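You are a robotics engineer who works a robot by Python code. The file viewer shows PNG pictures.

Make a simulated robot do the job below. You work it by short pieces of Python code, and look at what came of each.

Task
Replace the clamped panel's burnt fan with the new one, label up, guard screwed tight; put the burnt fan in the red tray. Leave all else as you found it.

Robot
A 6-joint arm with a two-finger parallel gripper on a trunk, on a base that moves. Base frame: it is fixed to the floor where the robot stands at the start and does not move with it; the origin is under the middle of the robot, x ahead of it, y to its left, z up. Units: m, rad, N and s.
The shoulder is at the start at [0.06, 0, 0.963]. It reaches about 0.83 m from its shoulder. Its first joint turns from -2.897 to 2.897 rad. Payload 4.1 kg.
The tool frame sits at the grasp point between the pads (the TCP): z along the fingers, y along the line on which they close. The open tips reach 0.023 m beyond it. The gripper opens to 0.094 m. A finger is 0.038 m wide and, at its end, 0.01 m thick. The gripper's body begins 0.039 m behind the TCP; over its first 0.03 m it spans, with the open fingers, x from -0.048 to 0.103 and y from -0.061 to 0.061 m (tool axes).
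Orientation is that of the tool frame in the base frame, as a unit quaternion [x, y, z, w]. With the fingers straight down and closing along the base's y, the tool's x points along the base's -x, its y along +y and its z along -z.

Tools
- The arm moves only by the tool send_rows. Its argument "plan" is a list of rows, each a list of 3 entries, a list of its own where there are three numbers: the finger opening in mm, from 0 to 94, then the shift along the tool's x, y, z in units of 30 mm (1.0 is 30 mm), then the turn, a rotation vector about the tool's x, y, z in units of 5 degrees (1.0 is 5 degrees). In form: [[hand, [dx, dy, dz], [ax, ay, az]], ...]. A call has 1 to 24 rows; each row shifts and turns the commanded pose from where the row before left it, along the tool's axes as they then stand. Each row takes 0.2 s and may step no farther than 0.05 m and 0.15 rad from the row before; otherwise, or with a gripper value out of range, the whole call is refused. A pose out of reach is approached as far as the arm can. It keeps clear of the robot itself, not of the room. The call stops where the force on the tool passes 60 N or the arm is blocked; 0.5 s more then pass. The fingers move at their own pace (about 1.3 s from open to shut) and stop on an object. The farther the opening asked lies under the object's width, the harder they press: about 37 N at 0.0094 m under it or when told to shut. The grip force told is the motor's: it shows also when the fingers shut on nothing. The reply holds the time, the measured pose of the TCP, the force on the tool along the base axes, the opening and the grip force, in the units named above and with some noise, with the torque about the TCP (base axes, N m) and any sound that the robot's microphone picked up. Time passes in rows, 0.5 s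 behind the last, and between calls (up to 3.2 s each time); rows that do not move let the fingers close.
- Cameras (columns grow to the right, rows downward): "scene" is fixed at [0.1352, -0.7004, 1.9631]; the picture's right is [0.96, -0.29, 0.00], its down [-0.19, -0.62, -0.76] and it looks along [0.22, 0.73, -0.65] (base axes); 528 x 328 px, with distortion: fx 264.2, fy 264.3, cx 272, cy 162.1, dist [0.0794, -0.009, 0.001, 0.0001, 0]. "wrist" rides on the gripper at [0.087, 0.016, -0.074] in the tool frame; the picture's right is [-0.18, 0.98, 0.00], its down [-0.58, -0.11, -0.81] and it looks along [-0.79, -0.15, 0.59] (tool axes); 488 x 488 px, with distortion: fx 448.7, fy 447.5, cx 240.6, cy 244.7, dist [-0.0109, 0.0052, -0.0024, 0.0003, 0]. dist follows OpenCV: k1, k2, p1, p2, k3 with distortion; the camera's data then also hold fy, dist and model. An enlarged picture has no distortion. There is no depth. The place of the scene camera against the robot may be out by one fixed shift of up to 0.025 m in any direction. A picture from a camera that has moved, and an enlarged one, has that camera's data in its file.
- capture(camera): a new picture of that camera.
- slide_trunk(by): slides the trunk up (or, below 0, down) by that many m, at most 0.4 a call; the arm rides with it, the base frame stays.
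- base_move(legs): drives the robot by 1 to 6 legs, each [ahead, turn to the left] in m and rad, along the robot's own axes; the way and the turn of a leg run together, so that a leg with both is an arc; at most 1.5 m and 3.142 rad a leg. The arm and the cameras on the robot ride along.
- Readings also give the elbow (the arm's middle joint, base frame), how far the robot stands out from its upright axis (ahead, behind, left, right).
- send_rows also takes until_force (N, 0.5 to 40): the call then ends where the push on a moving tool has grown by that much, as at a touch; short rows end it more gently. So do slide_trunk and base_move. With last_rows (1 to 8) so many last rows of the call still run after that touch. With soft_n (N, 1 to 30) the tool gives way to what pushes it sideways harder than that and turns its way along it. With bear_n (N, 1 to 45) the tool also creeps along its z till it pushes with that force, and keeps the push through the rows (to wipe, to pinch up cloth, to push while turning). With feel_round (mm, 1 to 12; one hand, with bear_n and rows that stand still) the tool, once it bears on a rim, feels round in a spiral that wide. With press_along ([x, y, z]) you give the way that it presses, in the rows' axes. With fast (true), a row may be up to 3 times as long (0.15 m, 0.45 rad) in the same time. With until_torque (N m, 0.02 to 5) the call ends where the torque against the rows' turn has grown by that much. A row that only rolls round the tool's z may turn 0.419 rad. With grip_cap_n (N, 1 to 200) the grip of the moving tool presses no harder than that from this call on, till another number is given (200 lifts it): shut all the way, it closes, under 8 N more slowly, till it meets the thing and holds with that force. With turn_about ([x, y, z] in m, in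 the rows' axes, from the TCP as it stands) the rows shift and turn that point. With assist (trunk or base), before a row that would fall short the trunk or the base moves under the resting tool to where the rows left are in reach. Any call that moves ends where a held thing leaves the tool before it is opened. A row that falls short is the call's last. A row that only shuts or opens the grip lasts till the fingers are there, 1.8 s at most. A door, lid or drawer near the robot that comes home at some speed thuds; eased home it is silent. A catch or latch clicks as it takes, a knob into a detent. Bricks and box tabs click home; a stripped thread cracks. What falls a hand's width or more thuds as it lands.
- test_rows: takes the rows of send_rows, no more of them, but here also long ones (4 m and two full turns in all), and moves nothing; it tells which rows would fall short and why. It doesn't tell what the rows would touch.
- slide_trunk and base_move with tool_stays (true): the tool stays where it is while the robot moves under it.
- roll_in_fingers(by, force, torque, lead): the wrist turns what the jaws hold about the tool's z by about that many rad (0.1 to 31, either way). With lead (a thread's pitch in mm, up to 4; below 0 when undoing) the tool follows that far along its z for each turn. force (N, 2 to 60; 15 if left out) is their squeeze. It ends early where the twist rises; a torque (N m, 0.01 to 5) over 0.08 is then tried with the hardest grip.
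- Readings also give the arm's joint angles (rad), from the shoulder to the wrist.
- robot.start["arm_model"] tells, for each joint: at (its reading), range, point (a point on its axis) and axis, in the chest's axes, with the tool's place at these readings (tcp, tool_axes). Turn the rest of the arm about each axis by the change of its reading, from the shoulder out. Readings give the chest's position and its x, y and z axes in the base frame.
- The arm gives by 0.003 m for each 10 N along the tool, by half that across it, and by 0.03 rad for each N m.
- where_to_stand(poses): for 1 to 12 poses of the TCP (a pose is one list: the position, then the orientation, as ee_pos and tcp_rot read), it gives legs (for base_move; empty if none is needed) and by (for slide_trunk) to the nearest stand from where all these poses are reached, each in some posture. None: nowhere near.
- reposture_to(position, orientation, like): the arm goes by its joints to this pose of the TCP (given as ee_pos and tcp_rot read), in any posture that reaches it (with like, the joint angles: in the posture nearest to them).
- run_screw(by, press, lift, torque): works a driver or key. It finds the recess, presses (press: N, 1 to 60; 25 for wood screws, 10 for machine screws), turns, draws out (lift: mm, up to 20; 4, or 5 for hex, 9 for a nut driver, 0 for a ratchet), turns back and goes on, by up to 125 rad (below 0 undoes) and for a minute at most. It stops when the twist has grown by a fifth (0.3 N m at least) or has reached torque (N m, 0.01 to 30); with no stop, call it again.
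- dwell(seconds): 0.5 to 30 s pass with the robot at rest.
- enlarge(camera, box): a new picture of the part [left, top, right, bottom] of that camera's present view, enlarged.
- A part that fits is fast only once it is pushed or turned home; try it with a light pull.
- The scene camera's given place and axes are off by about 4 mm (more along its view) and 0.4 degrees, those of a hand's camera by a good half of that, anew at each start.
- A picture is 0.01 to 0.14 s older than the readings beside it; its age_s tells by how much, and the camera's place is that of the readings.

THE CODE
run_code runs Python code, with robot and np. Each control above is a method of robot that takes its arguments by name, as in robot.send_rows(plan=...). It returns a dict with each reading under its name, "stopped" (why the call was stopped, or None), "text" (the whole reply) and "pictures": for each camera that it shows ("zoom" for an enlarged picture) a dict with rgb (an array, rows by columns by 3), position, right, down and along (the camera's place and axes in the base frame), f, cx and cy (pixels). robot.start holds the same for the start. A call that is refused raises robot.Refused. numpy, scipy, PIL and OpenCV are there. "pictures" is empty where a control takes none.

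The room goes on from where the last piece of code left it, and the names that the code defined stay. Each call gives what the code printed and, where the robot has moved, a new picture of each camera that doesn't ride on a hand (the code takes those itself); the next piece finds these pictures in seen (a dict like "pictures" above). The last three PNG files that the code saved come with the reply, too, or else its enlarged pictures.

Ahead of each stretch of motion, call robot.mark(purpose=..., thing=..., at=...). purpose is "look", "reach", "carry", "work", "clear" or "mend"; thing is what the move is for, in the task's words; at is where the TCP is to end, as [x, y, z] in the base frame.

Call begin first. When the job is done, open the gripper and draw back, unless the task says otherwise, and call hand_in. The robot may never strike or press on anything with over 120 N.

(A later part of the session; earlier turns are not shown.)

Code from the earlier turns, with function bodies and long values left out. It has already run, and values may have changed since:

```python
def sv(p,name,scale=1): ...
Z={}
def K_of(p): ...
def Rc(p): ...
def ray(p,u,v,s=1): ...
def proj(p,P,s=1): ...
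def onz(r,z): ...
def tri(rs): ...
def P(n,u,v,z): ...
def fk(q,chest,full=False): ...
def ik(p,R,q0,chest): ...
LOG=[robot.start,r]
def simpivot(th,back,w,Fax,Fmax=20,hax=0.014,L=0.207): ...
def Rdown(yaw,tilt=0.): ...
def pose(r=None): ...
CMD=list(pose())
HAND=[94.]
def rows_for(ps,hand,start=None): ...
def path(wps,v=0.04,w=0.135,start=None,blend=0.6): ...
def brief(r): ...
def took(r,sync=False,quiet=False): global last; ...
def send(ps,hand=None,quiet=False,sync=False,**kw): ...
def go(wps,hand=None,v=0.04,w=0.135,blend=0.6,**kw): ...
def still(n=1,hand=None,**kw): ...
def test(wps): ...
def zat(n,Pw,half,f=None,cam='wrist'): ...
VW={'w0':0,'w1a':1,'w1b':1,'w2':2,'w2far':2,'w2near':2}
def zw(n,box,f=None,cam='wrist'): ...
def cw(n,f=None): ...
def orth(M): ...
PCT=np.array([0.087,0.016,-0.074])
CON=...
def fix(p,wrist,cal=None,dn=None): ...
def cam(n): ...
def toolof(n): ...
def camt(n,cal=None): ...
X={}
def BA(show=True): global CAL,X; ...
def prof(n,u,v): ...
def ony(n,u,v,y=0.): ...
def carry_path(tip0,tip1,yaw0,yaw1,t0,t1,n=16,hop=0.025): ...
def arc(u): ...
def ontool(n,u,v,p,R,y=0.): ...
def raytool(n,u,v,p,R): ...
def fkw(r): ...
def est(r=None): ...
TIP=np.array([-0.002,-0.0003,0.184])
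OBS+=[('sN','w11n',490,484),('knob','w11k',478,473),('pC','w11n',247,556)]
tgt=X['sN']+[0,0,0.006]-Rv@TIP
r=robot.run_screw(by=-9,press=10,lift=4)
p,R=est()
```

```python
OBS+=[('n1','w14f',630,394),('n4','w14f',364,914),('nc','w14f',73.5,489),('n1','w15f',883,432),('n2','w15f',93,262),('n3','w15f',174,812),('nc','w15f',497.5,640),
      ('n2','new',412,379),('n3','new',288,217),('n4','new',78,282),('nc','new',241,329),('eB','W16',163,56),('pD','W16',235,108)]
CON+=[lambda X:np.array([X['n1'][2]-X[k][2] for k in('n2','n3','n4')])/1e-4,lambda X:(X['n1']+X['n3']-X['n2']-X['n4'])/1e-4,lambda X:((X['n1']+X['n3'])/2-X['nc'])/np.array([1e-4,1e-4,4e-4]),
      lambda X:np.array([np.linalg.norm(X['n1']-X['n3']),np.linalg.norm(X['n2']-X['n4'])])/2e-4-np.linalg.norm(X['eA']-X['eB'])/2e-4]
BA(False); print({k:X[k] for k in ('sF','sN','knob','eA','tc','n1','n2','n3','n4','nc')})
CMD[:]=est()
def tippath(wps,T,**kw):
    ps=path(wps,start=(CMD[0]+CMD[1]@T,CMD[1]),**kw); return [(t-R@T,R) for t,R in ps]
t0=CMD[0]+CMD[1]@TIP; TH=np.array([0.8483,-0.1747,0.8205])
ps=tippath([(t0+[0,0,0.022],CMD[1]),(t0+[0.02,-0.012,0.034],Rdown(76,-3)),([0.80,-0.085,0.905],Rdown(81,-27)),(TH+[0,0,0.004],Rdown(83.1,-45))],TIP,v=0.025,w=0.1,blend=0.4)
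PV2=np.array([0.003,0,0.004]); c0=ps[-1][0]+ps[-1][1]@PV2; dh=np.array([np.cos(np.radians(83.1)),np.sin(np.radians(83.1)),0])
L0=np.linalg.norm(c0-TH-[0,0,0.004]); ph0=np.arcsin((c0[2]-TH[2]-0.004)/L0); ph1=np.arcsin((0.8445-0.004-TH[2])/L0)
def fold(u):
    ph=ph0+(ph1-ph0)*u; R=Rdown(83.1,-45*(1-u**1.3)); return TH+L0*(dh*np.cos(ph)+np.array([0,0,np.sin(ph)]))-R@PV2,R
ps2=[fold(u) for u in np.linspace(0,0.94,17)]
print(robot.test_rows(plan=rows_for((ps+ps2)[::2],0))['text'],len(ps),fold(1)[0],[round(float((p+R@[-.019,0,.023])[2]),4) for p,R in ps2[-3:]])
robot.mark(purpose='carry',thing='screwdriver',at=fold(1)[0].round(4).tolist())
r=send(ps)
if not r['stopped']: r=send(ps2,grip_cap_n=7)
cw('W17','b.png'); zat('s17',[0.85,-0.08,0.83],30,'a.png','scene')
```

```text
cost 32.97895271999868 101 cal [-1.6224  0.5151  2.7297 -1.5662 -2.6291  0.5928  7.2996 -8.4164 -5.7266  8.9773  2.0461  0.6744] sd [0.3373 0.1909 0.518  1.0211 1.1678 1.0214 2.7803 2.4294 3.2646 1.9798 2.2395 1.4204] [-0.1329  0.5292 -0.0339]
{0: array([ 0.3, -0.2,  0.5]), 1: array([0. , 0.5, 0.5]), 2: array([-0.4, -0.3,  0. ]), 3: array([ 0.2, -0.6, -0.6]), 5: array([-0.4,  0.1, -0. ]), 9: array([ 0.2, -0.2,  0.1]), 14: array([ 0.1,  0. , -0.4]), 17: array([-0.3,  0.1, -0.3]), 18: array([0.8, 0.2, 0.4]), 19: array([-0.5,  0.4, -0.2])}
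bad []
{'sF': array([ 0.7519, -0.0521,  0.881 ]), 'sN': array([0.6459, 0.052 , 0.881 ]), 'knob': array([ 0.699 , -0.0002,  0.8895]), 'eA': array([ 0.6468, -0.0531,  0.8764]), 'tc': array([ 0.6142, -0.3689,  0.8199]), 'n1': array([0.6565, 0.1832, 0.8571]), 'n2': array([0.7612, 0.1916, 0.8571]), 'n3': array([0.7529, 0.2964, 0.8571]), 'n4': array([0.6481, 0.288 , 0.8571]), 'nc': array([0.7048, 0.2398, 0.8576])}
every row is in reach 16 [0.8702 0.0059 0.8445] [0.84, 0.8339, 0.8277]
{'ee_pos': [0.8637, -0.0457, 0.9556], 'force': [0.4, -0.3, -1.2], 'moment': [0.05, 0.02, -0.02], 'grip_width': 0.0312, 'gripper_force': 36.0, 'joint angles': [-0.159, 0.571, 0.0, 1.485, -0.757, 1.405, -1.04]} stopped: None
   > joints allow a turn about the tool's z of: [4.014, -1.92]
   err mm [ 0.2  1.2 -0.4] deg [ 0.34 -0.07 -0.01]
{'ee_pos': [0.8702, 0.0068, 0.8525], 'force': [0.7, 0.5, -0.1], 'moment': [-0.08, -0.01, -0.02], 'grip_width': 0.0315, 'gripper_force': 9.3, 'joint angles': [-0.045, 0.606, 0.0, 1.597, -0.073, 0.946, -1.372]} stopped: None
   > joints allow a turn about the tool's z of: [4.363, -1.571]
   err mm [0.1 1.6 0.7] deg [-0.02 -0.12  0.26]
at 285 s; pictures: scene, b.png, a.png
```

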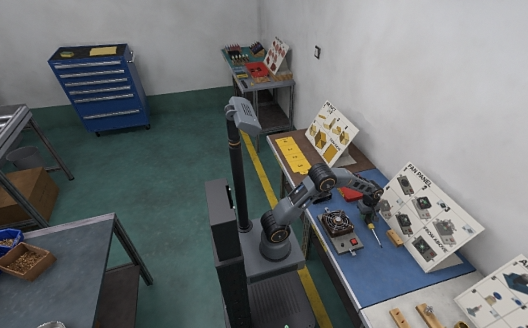

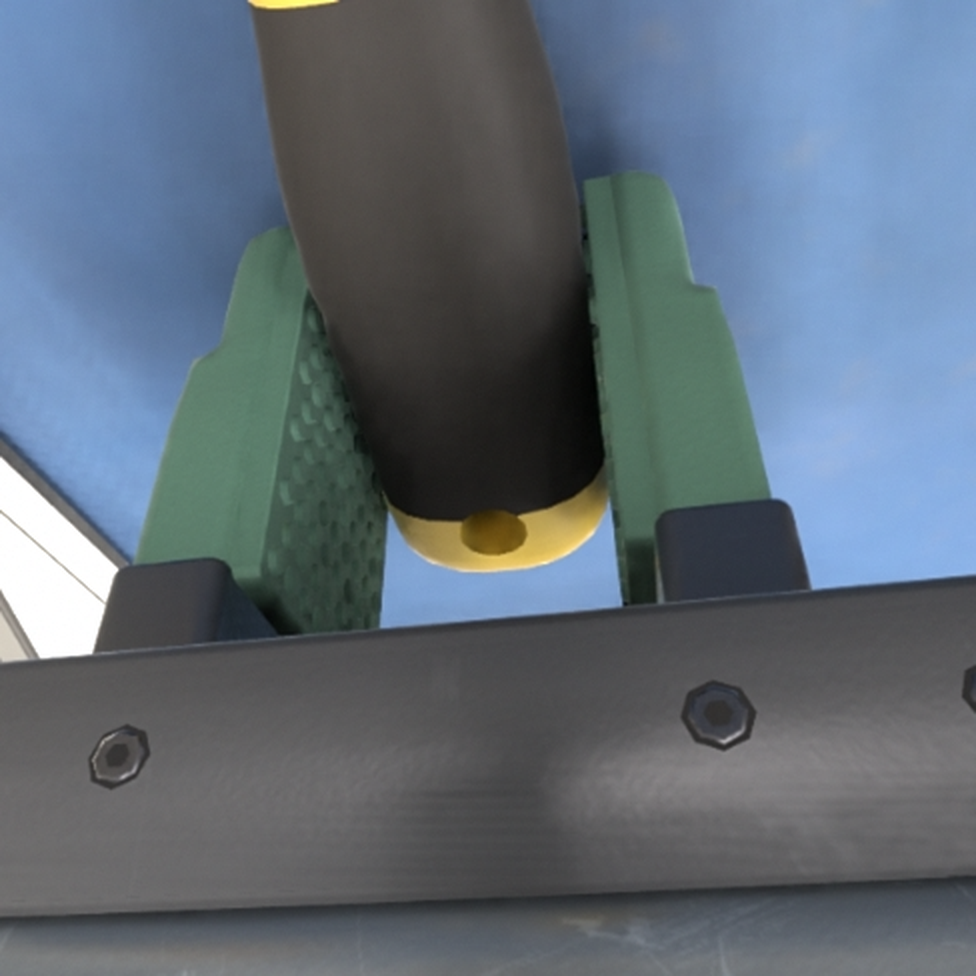

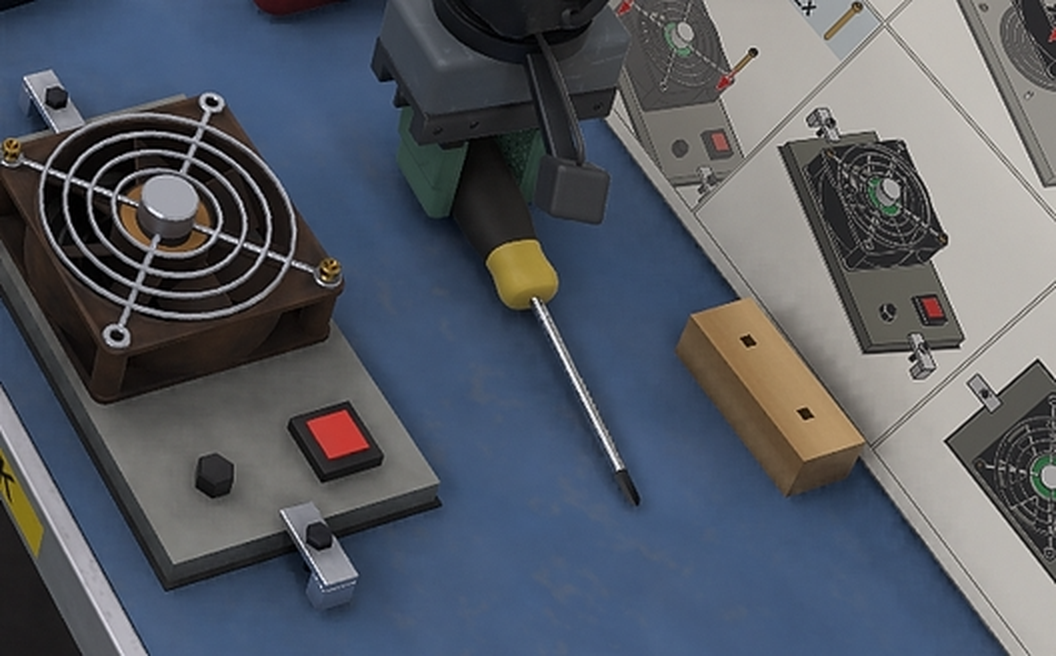

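```python
r=go([fold(1)],v=0.002,until_force=4)
DRV=est()
robot.mark(purpose='clear',thing='screwdriver',at=(CMD[0]+[0,0,0.06]).round(4).tolist())
r=still(1,hand=48,quiet=True); cw('W18','b.png')
CMD[:]=est()
Rs=Rdown(20); g=np.r_[X['sF'][:2],0.9027]
ps=path([(CMD[0]+[0,0,0.05],CMD[1]),([0.83,-0.015,0.935],Rdown(65)),(g+[0.01,0.004,0.03],Rdown(24)),(g+[0,0,0.012],Rs)],v=0.03)
robot.mark(purpose='reach',thing='guard screw',at=g.round(4).tolist())
r=send(ps,[48 if i<4 else 20 for i in range(len(ps))],grip_cap_n=200)
cw('W19','c.png'); zat('w19s',X['sF']+[0,0,0.002],50,'a.png'); print(est()[0])
```

```text
{'ee_pos': [0.8706, 0.0072, 0.8477], 'force': [0.5, 1.5, 0.7], 'moment': [-0.03, -0.03, 0.01], 'grip_width': 0.0318, 'gripper_force': 8.7, 'joint angles': [-0.03, 0.611, 0.0, 1.604, -0.019, 0.927, -1.419]} stopped: stopped in row 5: the force on the tool changed by as much as was asked; the commanded pose now lies on the row's line, as far along as the tool got
   > joints allow a turn about the tool's z of: [4.363, -1.571]
   > stopped in row 5: the force on the tool changed by as much as was asked; the commanded pose now lies on the row's line, as far along as the tool got
   err mm [0.4 1.3 3.2] deg [-0.9  -0.19  0.17]
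{'ee_pos': [0.7513, -0.0513, 0.9155], 'force': [0.7, -0.4, -0.3], 'moment': [0.02, 0.0, 0.0], 'grip_width': 0.0196, 'gripper_force': 0.0, 'joint angles': [0.124, 0.18, 0.0, 2.032, -0.003, 0.932, -0.471]} stopped: None
   > joints allow a turn about the tool's z of: [3.491, -2.443]
   err mm [-0.6  0.8  0.8] deg [-0.13  0.09 -0.19]
[ 0.7501 -0.0515  0.9146]
at 290 s; pictures: scene, b.png, c.png, a.png
```

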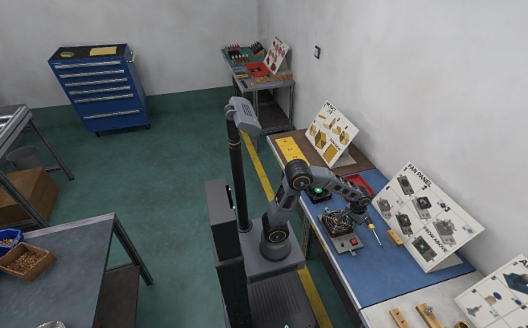

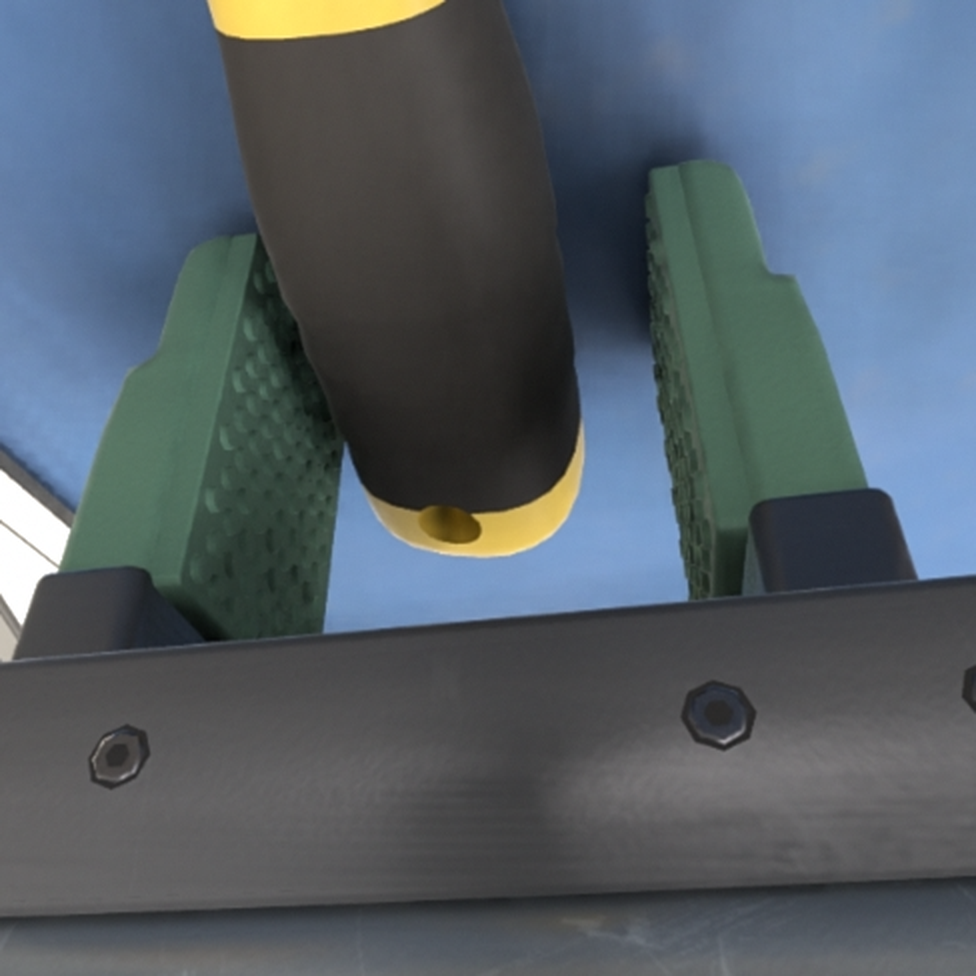

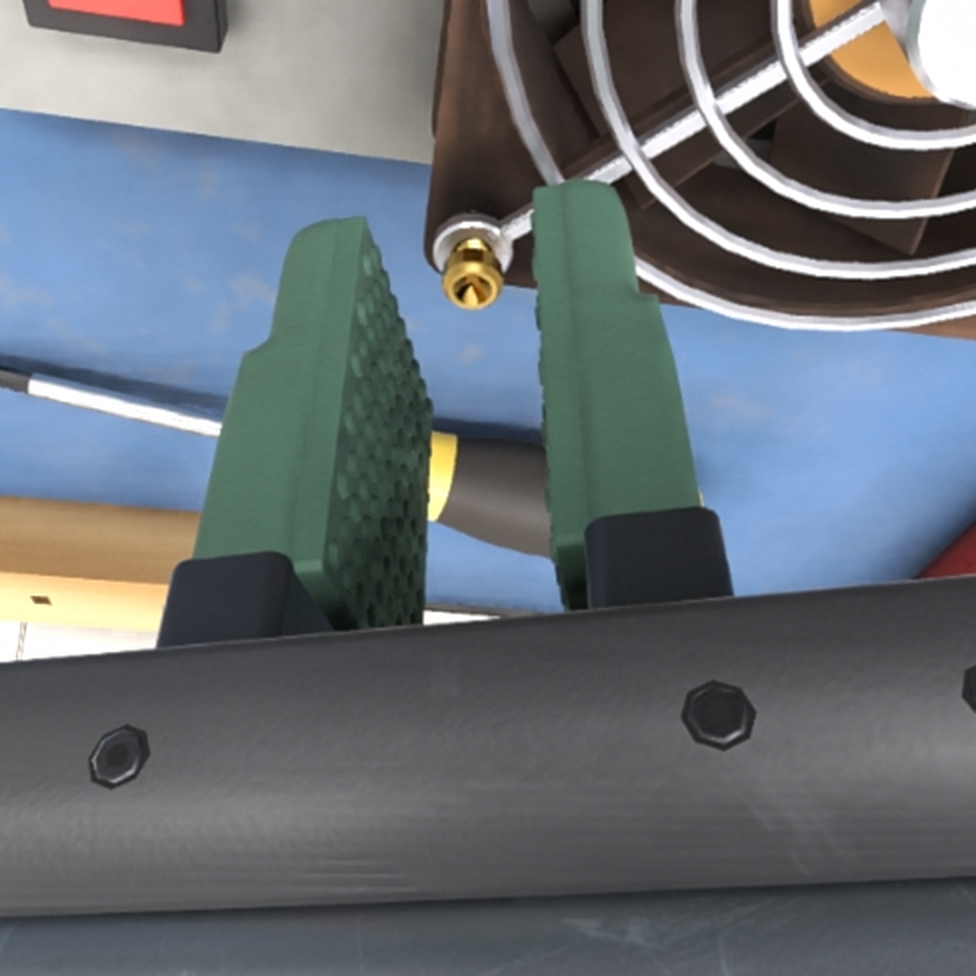

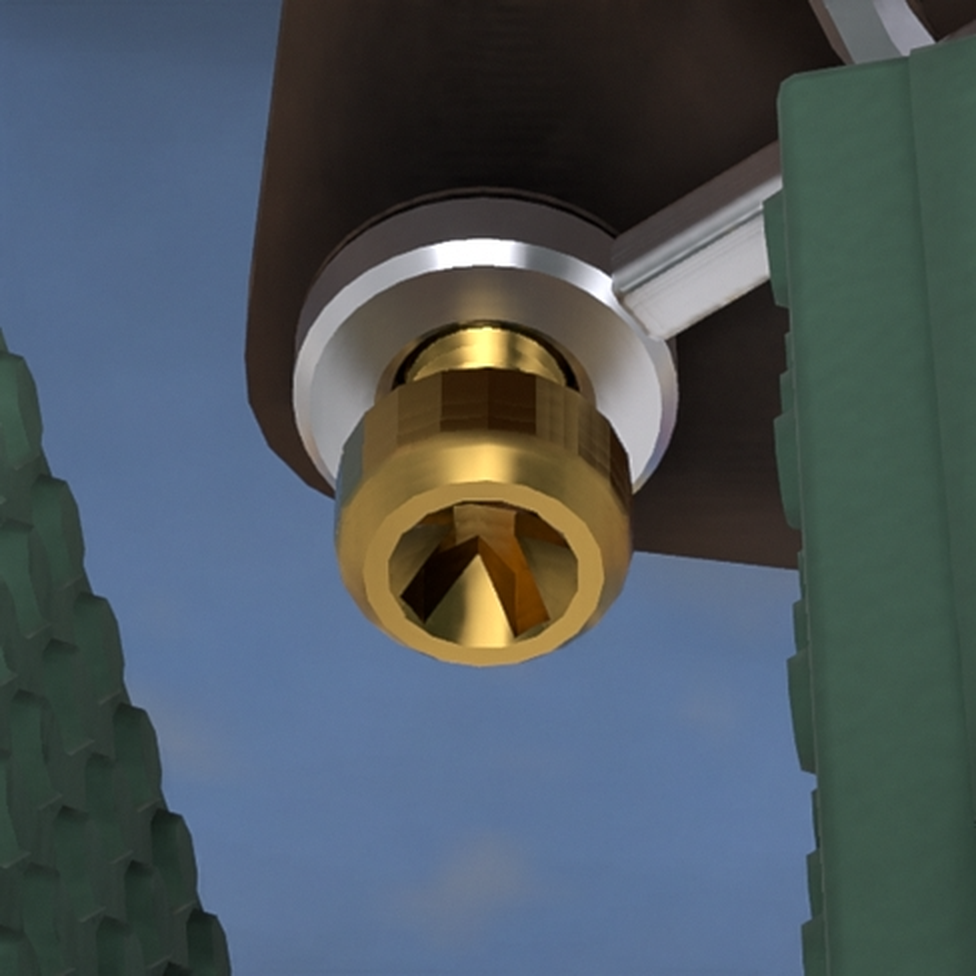

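```python
def camE(n):
    """wrist picture with the filtered tool pose"""
    p,R=est(LOG[VW[n]]); p2,R2=toolof(n); q=dict(camt(n)); R=orth(R+R2)
    pos=0.6*(p+R@(q['position']+DPC))+0.4*fix(Z[n],True)['position']; M=R@Rc(q)
    q.update(position=pos,right=M[:,0],down=M[:,1],along=M[:,2]); return q
seenv={}
for n,k in VW.items():
    if k>0: seenv[k]=n
D=np.array([toolof(n)[1].T@(Z[n]['position']-est(LOG[k])[0])-PCT for k,n in seenv.items()]); DPC=D.mean(0); print(DPC*1000,D.std(0)*1000)
e=onz(ray(camE('w19s'),485,405,2),0.8764); print('eye',e,'tool',est()[0],'rel',est()[1].T@(e-est()[0]))
for z in (0.8843,0.8848,0.8853): print(onz(ray(camE('w19s'),484,573,2),z))
def ring(n,pts,z,c=None):
    c=c or camE(n); Q=np.array([onz(ray(c,*q,2),z) for q in pts])[:,:2]
    s=np.linalg.lstsq(np.c_[2*Q,np.ones(len(Q))],(Q**2).sum(1),rcond=None)[0]; return s[:2],2*np.sqrt(s[2]+s[:2]@s[:2])
print(ring('w19s',[(293,395),(484,238),(677,405),(330,305),(640,495),(335,497)],0.8758))
print(ring('w19s',[(364,570),(484,481),(604,572),(484,666)],0.8848),ring('w2far',[(206,605),(325,536),(444,645),(340,712)],0.881),ring('w11n',[(375,500),(500,393),(606,460),(470,576)],0.881))
for z in (0.877,0.878,0.879,0.880): print(z,ring('W19',[(593,20),(625,150),(720,243),(860,272),(960,258)],z))
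```

```text
[ 0.0179  0.4663 -0.4739] [0.6502 0.547  0.6157]
eye [ 0.7529 -0.0512  0.8764] tool [ 0.7501 -0.0515  0.9146] rel [-0.0028 -0.0006  0.0381]
[ 0.7528 -0.0512  0.8843]
[ 0.7524 -0.0513  0.8848]
[ 0.7519 -0.0513  0.8853]
(array([ 0.7533, -0.0511]), np.float64(0.012246938542278856))
(array([ 0.7525, -0.0513]), np.float64(0.007231426391315438)) (array([ 0.7528, -0.0516]), np.float64(0.007249401422455699)) (array([0.6456, 0.0519]), np.float64(0.007368082585193056))
0.877 (array([0.7025, 0.0001]), np.float64(0.08865880378501478))
0.878 (array([ 0.7022, -0.0005]), np.float64(0.08784925278071781))
0.879 (array([ 0.7018, -0.0011]), np.float64(0.08703970177646808))
0.88 (array([ 0.7015, -0.0017]), np.float64(0.0862301507721665))
at 290 s; pictures: none, as the robot has not moved
```

```python
def rel(n,u,v,zw):
    p,R=est(LOG[VW[n]]); o,d=ray(camt(n),u,v,2); return onz((R@o,R@d),zw-p[2])
dlt=rel('w19s',484,573,0.8848); print(dlt)
r=go([(CMD[0]+[dlt[0],dlt[1],-0.006],Rs),(CMD[0]+[dlt[0],dlt[1],0.9027-est()[0][2]],Rs)],v=0.003,hand=17,until_force=4)
zat('w20s',X['sF']+[0,0,0.002],70,'a.png'); print(est()[0]); print(proj(camt('w20s'),[[0,0,est()[0][2]-0.8848]],2))
zat('s20',X['sF']+[0,0,0.005],8,'b.png','scene')
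```

```text
[ 0.0016 -0.0004 -0.0298]
{'ee_pos': [0.753, -0.0541, 0.9018], 'force': [-0.2, -0.4, 0.3], 'moment': [0.02, 0.03, -0.01], 'grip_width': 0.0166, 'gripper_force': 0.0, 'joint angles': [0.127, 0.209, 0.0, 2.035, -0.005, 0.899, -0.476]} stopped: None
   > joints allow a turn about the tool's z of: [3.491, -2.443]
   err mm [-0.5 -1.6 -1. ] deg [-0.15  0.21 -0.19]
[ 0.7531 -0.0534  0.9025]
[[399.353  545.5519]]
at 291 s; pictures: scene, a.png, b.png
```

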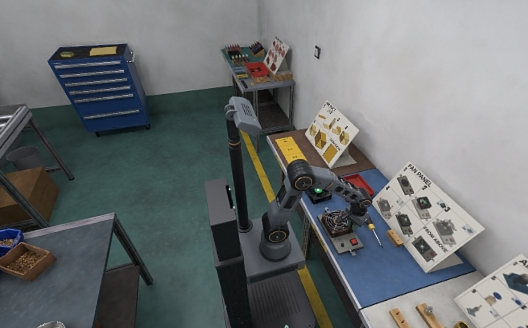

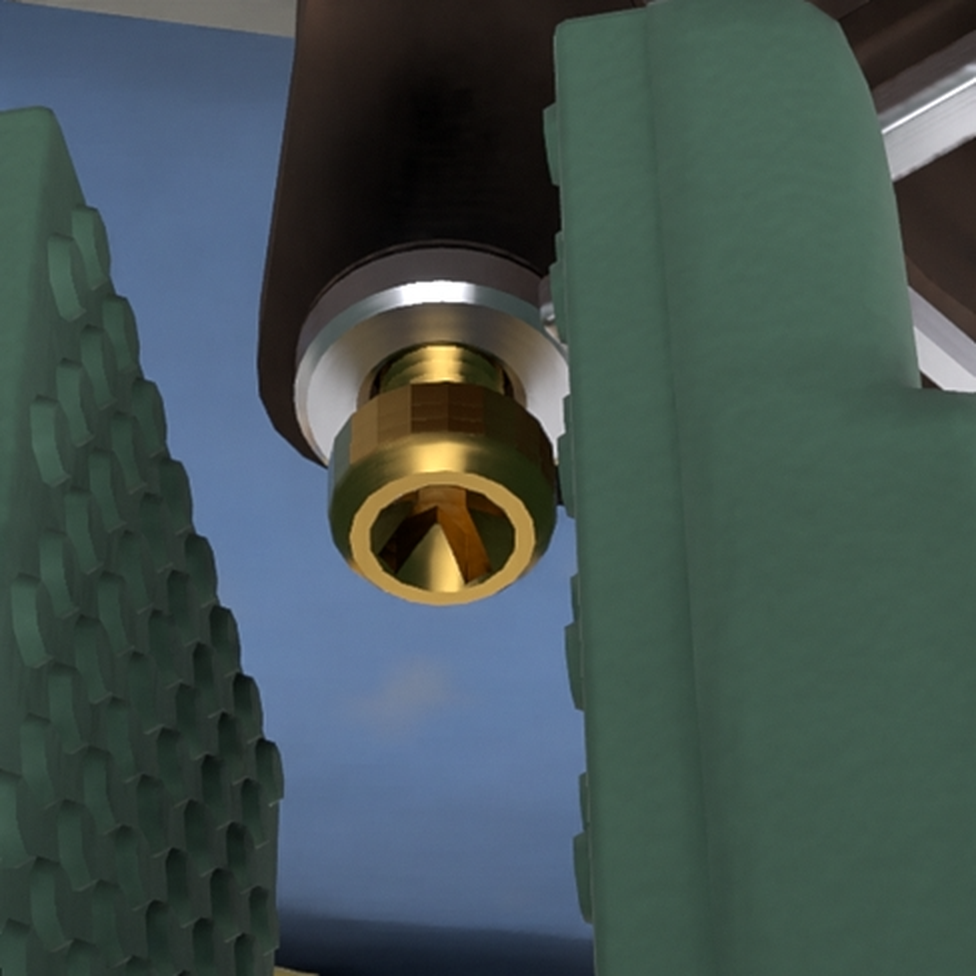

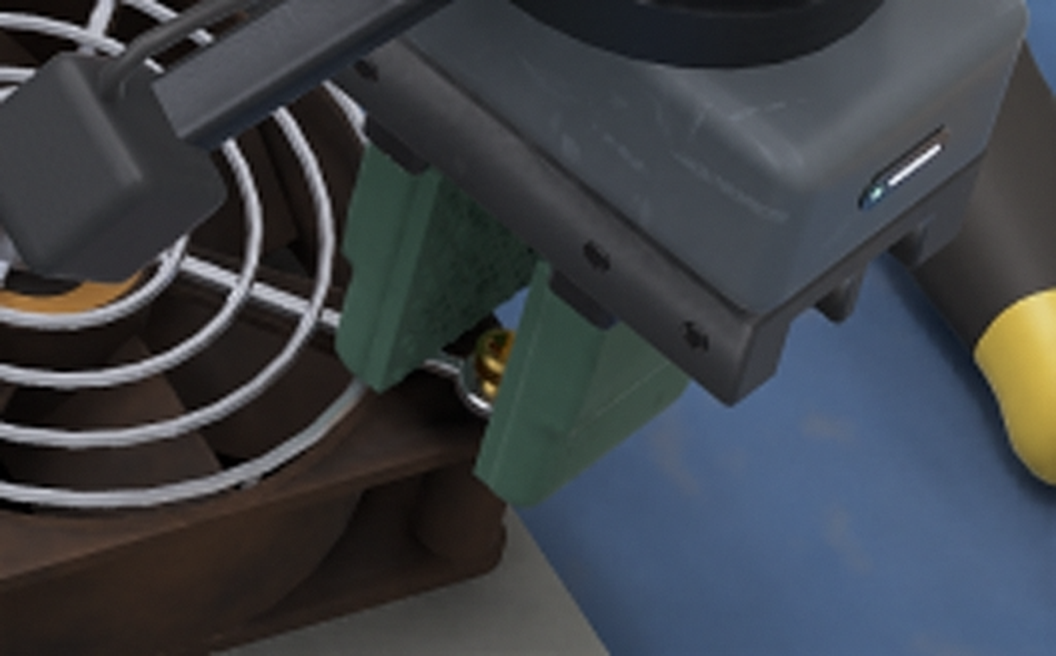

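```python
dlt=rel('w20s',443,538,0.8848); print(dlt)
r=go([(CMD[0]+[dlt[0]*0.75,dlt[1]*0.75,0],Rs)])
zat('w21s',X['sF']+[0,0,0.002],70,'a.png'); print(est()[0]); print(proj(camt('w21s'),[[0,0,est()[0][2]-0.8848]],2))
```

```text
[-0.0007  0.0016 -0.0177]
{'ee_pos': [0.7524, -0.0526, 0.9026], 'force': [-0.2, 0.2, -0.9], 'moment': [0.02, -0.01, 0.03], 'grip_width': 0.0166, 'gripper_force': 0.1, 'joint angles': [0.124, 0.206, 0.0, 2.039, -0.005, 0.897, -0.473]} stopped: None
   > joints allow a turn about the tool's z of: [3.491, -2.443]
   err mm [-0.6 -1.3 -0.2] deg [-0.27  0.19 -0.19]
[ 0.7523 -0.0522  0.9025]
[[481.5631 548.0624]]
at 292 s; pictures: scene, a.png
```

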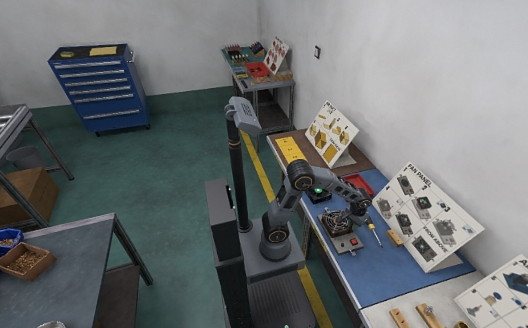

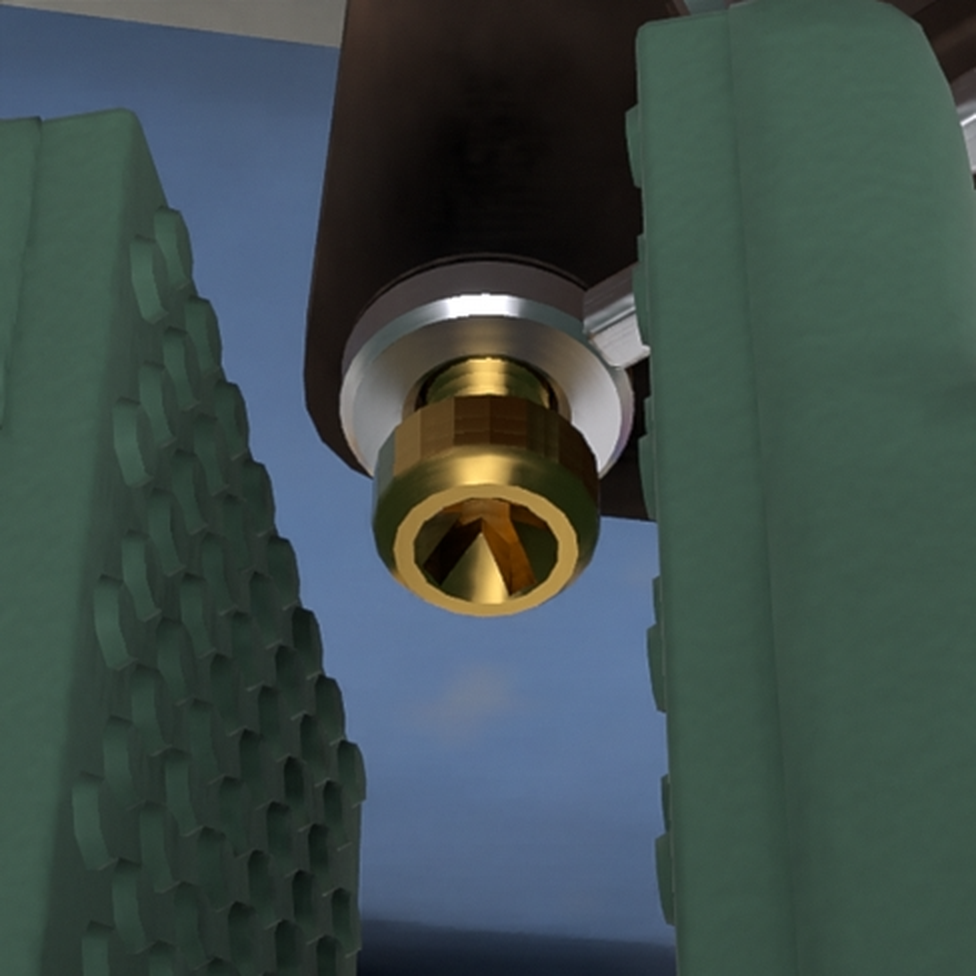

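```python
robot.mark(purpose='work',thing='guard screw',at=(CMD[0]+[0,0,0.003]).round(4).tolist())
r=robot.roll_in_fingers(by=-31,force=15,lead=-0.8); took(r,True); print(r['tcp_rot'],est()[0])
zat('w22s',X['sF']+[0,0,0.002],90,'a.png'); zat('s22',X['sF']+[0,0,0.005],8,'b.png','scene')
```

```text
{'ee_pos': [0.7531, -0.0518, 0.908], 'force': [1.1, 0.3, 0.3], 'moment': [0.02, -0.02, 0.0], 'grip_width': 0.0078, 'gripper_force': 26.7, 'joint angles': [0.122, 0.197, 0.0, 2.03, -0.005, 0.916, -2.571]} stopped: it has come off its thread and is still held
   > fingers rolled: -5.236
   > strokes: 3
   > stopped: it has come off its thread and is still held
[0.94, -0.341, -0.002, 0.002] [ 0.7528 -0.0514  0.9085]
at 304 s; pictures: scene, a.png, b.png
```

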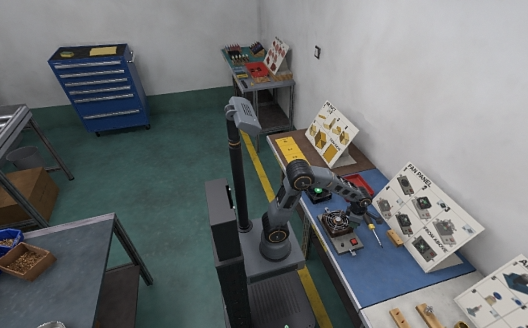

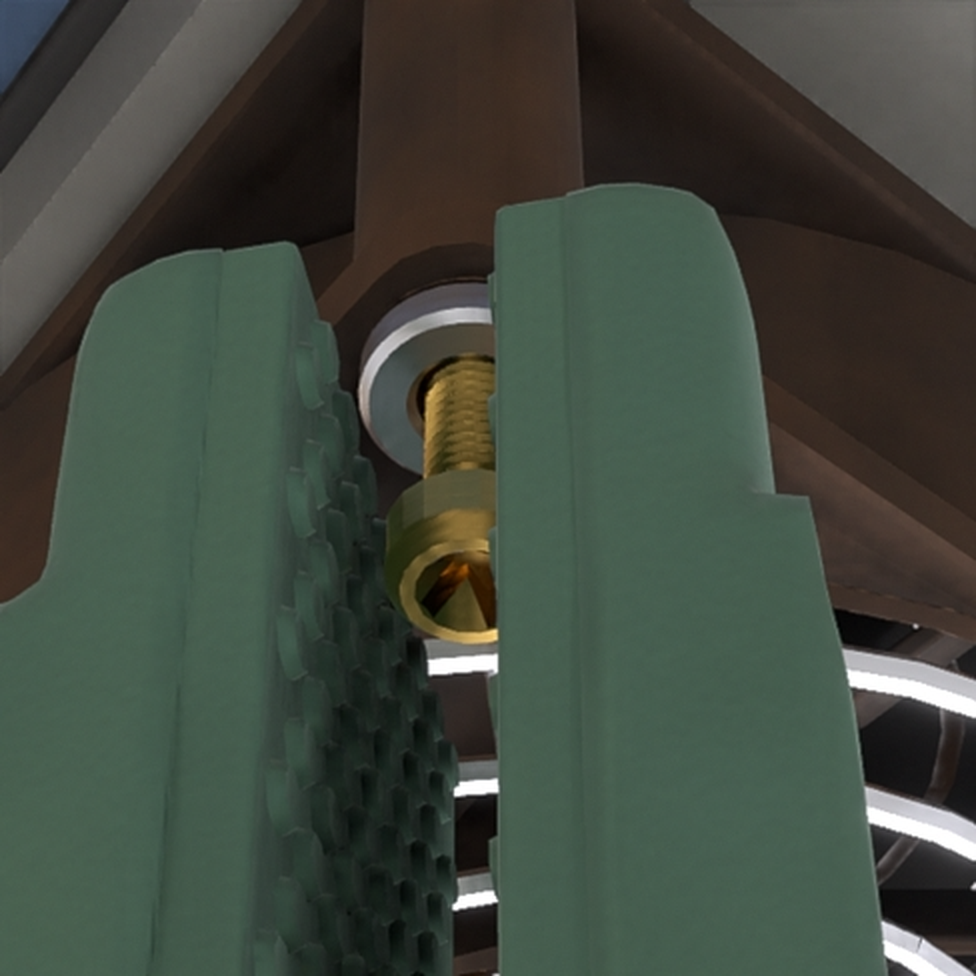

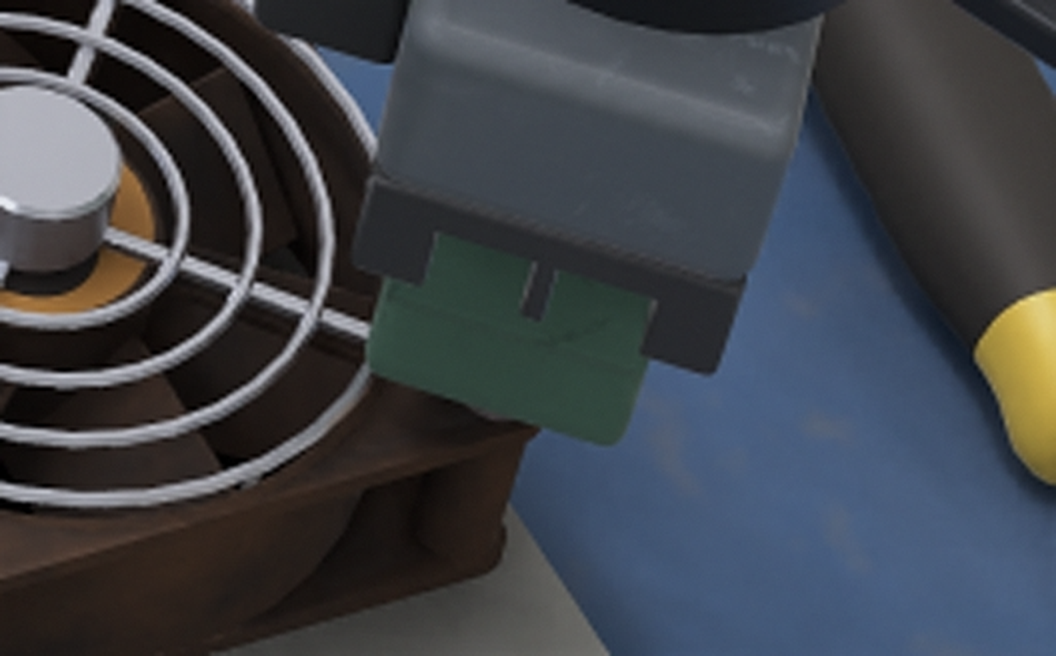

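```python
CMD[:]=est(); HAND[0]=0
print('head in tool',ony('w22s',468,592), X['h1'],X['h2'])
Rb=Rdown(100); hv=X['h1']+[0,0,0.068+0.008]
robot.mark(purpose='carry',thing='guard screw',at=(X['h1']+[0,0,0.045]).round(4).tolist())
r=go([(CMD[0]+[0,0,0.046],CMD[1])],v=0.008,until_force=8)
zw('w23',[150,20,330,200],'a.png')
if not r['stopped']:
    r=go([(CMD[0]+[0.02,-0.012,0.004],Rdown(135)),(hv+[-0.02,0.012,0.015],Rb),(hv,Rb)],v=0.03)
    zw('w24',[170,10,330,170],'b.png'); zat('s24',X['h1']+[0,0,0.01],6,'c.png','scene'); print(est()[0])
```

```text
head in tool [0.0011 0.     0.0171] [ 0.931  -0.1625  0.8479] [ 0.9307 -0.1225  0.8479]
{'ee_pos': [0.7524, -0.051, 0.9536], 'force': [0.5, -0.4, 0.8], 'moment': [-0.03, 0.01, 0.03], 'grip_width': 0.0078, 'gripper_force': 26.3, 'joint angles': [0.12, 0.131, 0.0, 1.965, -0.005, 1.049, -2.571]} stopped: None
   > joints allow a turn about the tool's z of: [5.585, -0.349]
   err mm [-0.4  0.4 -0.9] deg [ 0.08  0.18 -0.01]
{'ee_pos': [0.933, -0.1615, 0.9233], 'force': [0.2, -0.6, -0.1], 'moment': [0.03, -0.02, -0.02], 'grip_width': 0.0078, 'gripper_force': 26.4, 'joint angles': [0.271, 0.806, 0.0, 1.03, 0.002, 1.311, -2.028]} stopped: None
   > joints allow a turn about the tool's z of: [4.887, -0.873]
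   err mm [ 2.   1.  -0.6] deg [0.22 0.26 0.3 ]
[ 0.9324 -0.1611  0.9229]
at 309 s; pictures: scene, a.png, b.png, c.png
```

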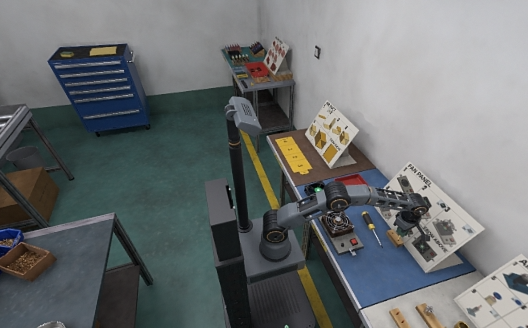

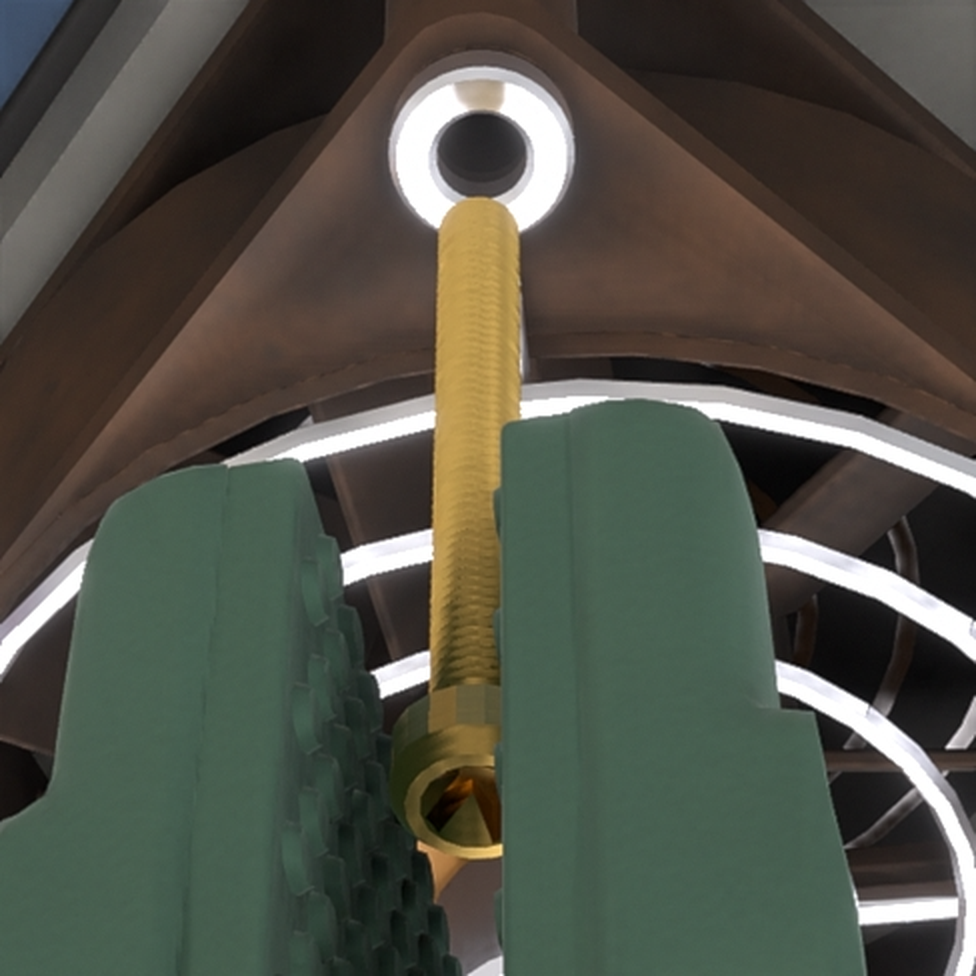

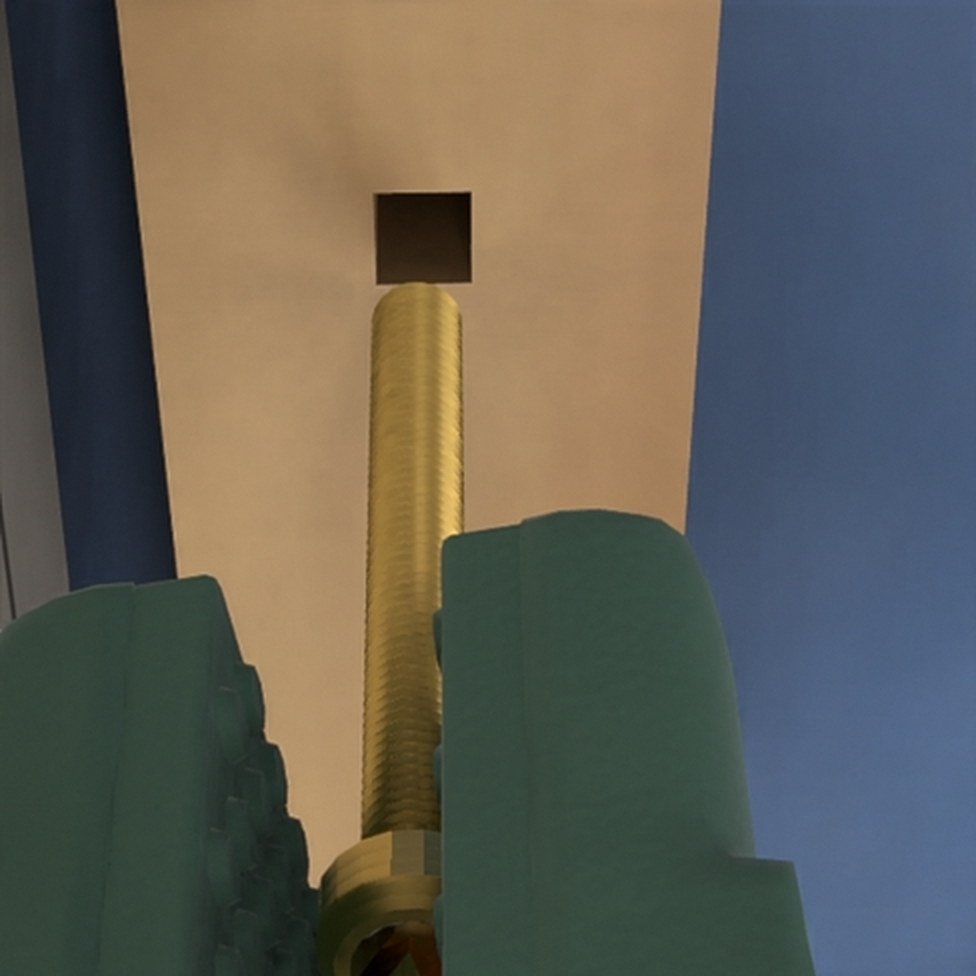

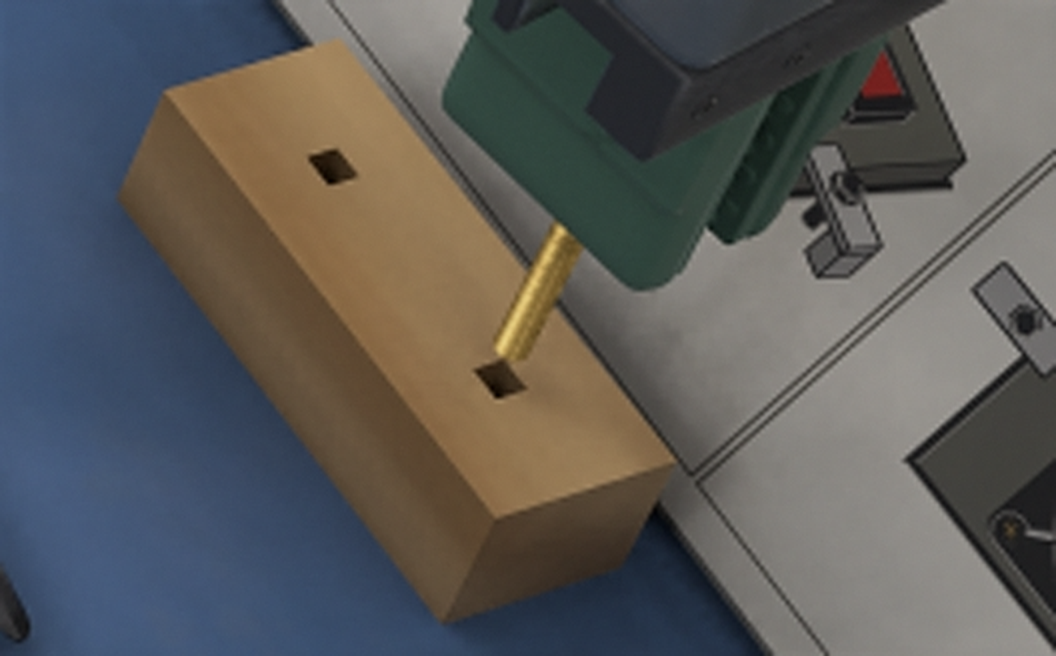

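```python
def off2(wn,sn,tw,ts,hw,hs):
    a,ra=tri([ray(cam(wn),*tw,2),ray(cam(sn),*ts,2)]); b,rb=tri([ray(cam(wn),*hw,2),ray(cam(sn),*hs,2)]); print('tip',a,ra,'hole',b,rb,'hole-tip mm',((b-a)*1000).round(2)); return b-a
d=off2('w24','s24',(417,320),(512,351),(423,237),(500,379))
def tipt(n,u,v,z): return onz(ray(camt(n),u,v,2),z)
p,R=est()
for z in (0.0665,0.0675,0.0685): print(tipt('w24',417,320,z),((rel('w24',423,237,0.8479)-R@tipt('w24',417,320,z))*1000).round(2))
print('hole size',np.linalg.norm(rel('w24',375,237,0.8479)-rel('w24',472,237,0.8479)),'shank',np.linalg.norm(tipt('w24',372,320,0.0675)-tipt('w24',462,320,0.0675)))
print('eye hole',np.linalg.norm(rel('w23',437,152,0.8764)-rel('w23',527,152,0.8764)),np.linalg.norm(rel('w23',430,152,0.8764)-rel('w23',534,152,0.8764)), est(LOG[VW['w23']])[0]+rel('w23',482,155,0.8764))
```

```text
tip [ 0.9307 -0.1624  0.8557] [0.49, 0.49] hole [ 0.9304 -0.1631  0.8491] [0.21, 0.21] hole-tip mm [-0.31 -0.71 -6.56]
[0.002  0.0004 0.0665] [-0.37  0.12 -8.46]
[0.0014 0.0003 0.0675] [-0.37 -0.5  -7.46]
[0.0008 0.0001 0.0685] [-0.37 -1.12 -6.46]
hole size 0.005504244703155946 shank 0.004975663932819964
eye hole 0.005815768076485533 0.006720443152857668 [ 0.7533 -0.0519  0.8764]
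at 309 s; pictures: none, as the robot has not moved
```

```python
r=go([(CMD[0]+[-0.00035,-0.0006,-0.0052],Rb)],v=0.003)
zw('w25',[200,25,280,105],'b.png'); zat('s25',X['h1']+[0,0,0.01],6,'c.png','scene'); p,R=est(); print(p)
ST=tipt('w24',417,320,0.0677)
def below(n,T,zw_):
    p,R=est(LOG[VW[n]]); w=R@T; w[2]=zw_-p[2]; return proj(camt(n),[T,R.T@w],2)
print(below('w25',ST,0.8482))
```

```text
{'ee_pos': [0.9328, -0.1619, 0.9178], 'force': [-0.3, 0.0, 0.0], 'moment': [-0.01, -0.04, -0.02], 'grip_width': 0.0078, 'gripper_force': 26.7, 'joint angles': [0.272, 0.808, 0.0, 1.04, 0.0, 1.297, -2.032]} stopped: None
   > joints allow a turn about the tool's z of: [4.887, -0.873]
   err mm [ 2.1  1.2 -0.9] deg [-0.1   0.24  0.3 ]
[ 0.9323 -0.162   0.9183]
[[467.699  456.2186]
 [467.5557 406.5794]]
at 310 s; pictures: scene, b.png, c.png
```

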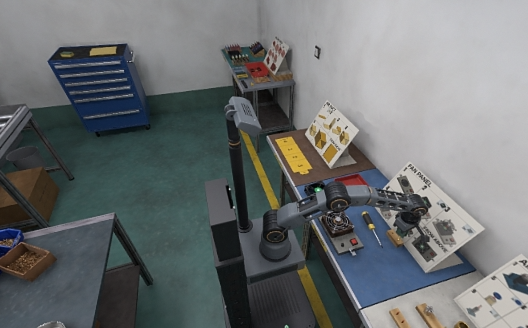

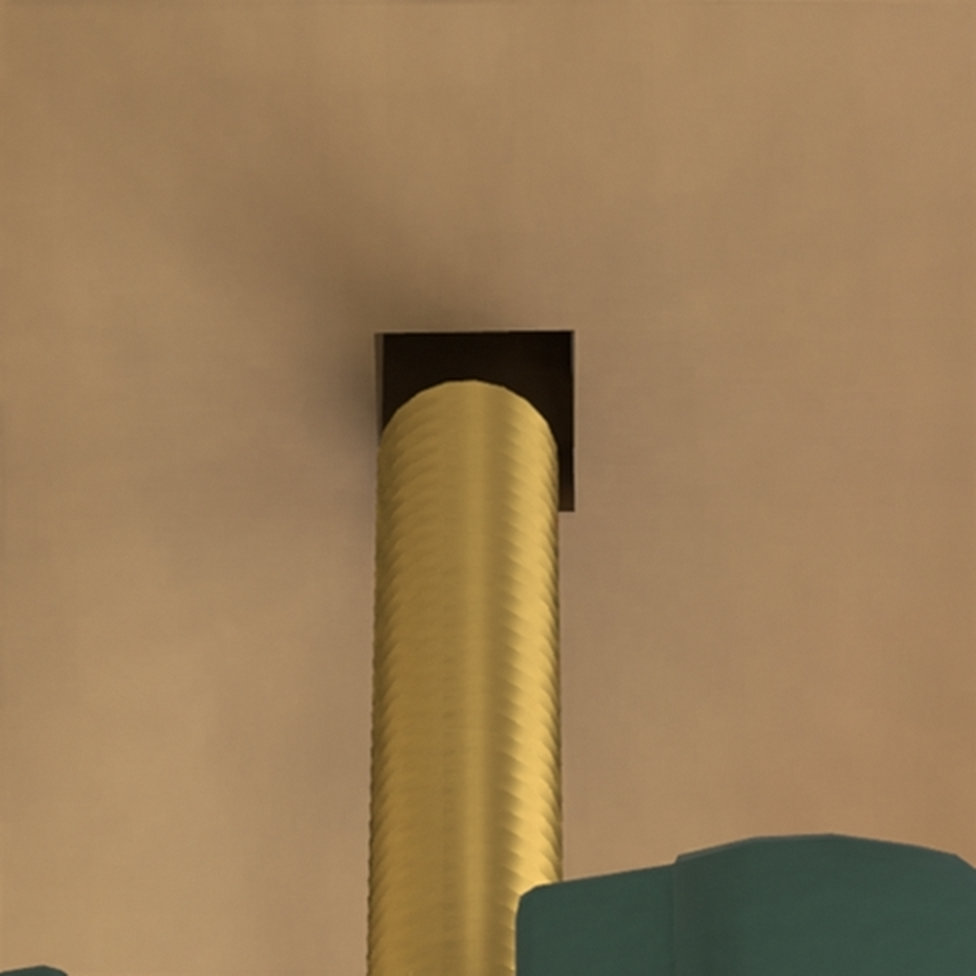

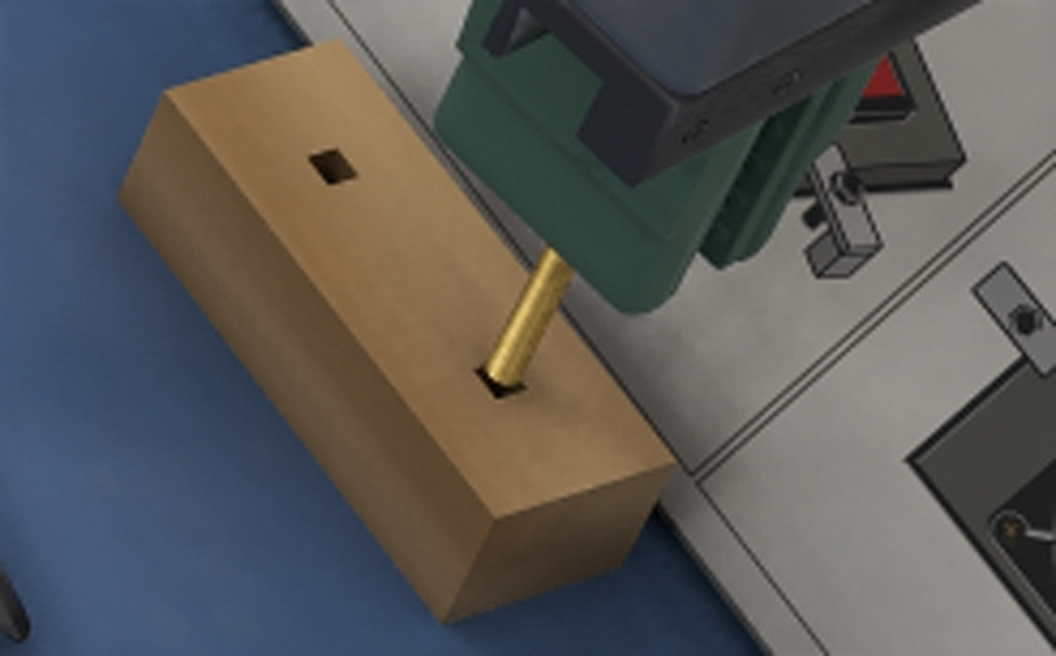

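```python
def line(dz,step,dxy=(0,0)):
    n=max(1,int(np.ceil(abs(dz)/step))); return [(CMD[0]+[dxy[0],dxy[1],dz*(i+1)/n],CMD[1]) for i in range(n)]
def steps(zs,dxy=(0,0)): return [(CMD[0]+[dxy[0],dxy[1],z],CMD[1]) for z in np.cumsum(zs)]
r=send(steps([-0.001]*5+[-0.003]*4+[-0.0015]*8,(-0.0002,0.00025)),until_force=4)
zw('w26',[150,20,330,200],'b.png'); zat('s26',X['h1']+[0,0,0.01],6,'c.png','scene'); p,R=est(); print(p,p+R@ST)
```

```text
{'ee_pos': [0.932, -0.1627, 0.8935], 'force': [-0.1, -0.2, 0.4], 'moment': [0.0, 0.01, -0.02], 'grip_width': 0.008, 'gripper_force': 27.5, 'joint angles': [0.272, 0.827, 0.0, 1.082, 0.0, 1.236, -2.032]} stopped: stopped in row 17: the force on the tool changed by as much as was asked; the commanded pose now lies on the row's line, as far along as the tool got
   > joints allow a turn about the tool's z of: [4.887, -0.873]
   > stopped in row 17: the force on the tool changed by as much as was asked; the commanded pose now lies on the row's line, as far along as the tool got
   err mm [1.5 0.1 3.8] deg [-0.1   0.24  0.3 ]
[ 0.9318 -0.1618  0.8943] [ 0.9315 -0.1631  0.8266]
at 314 s; pictures: scene, b.png, c.png
```

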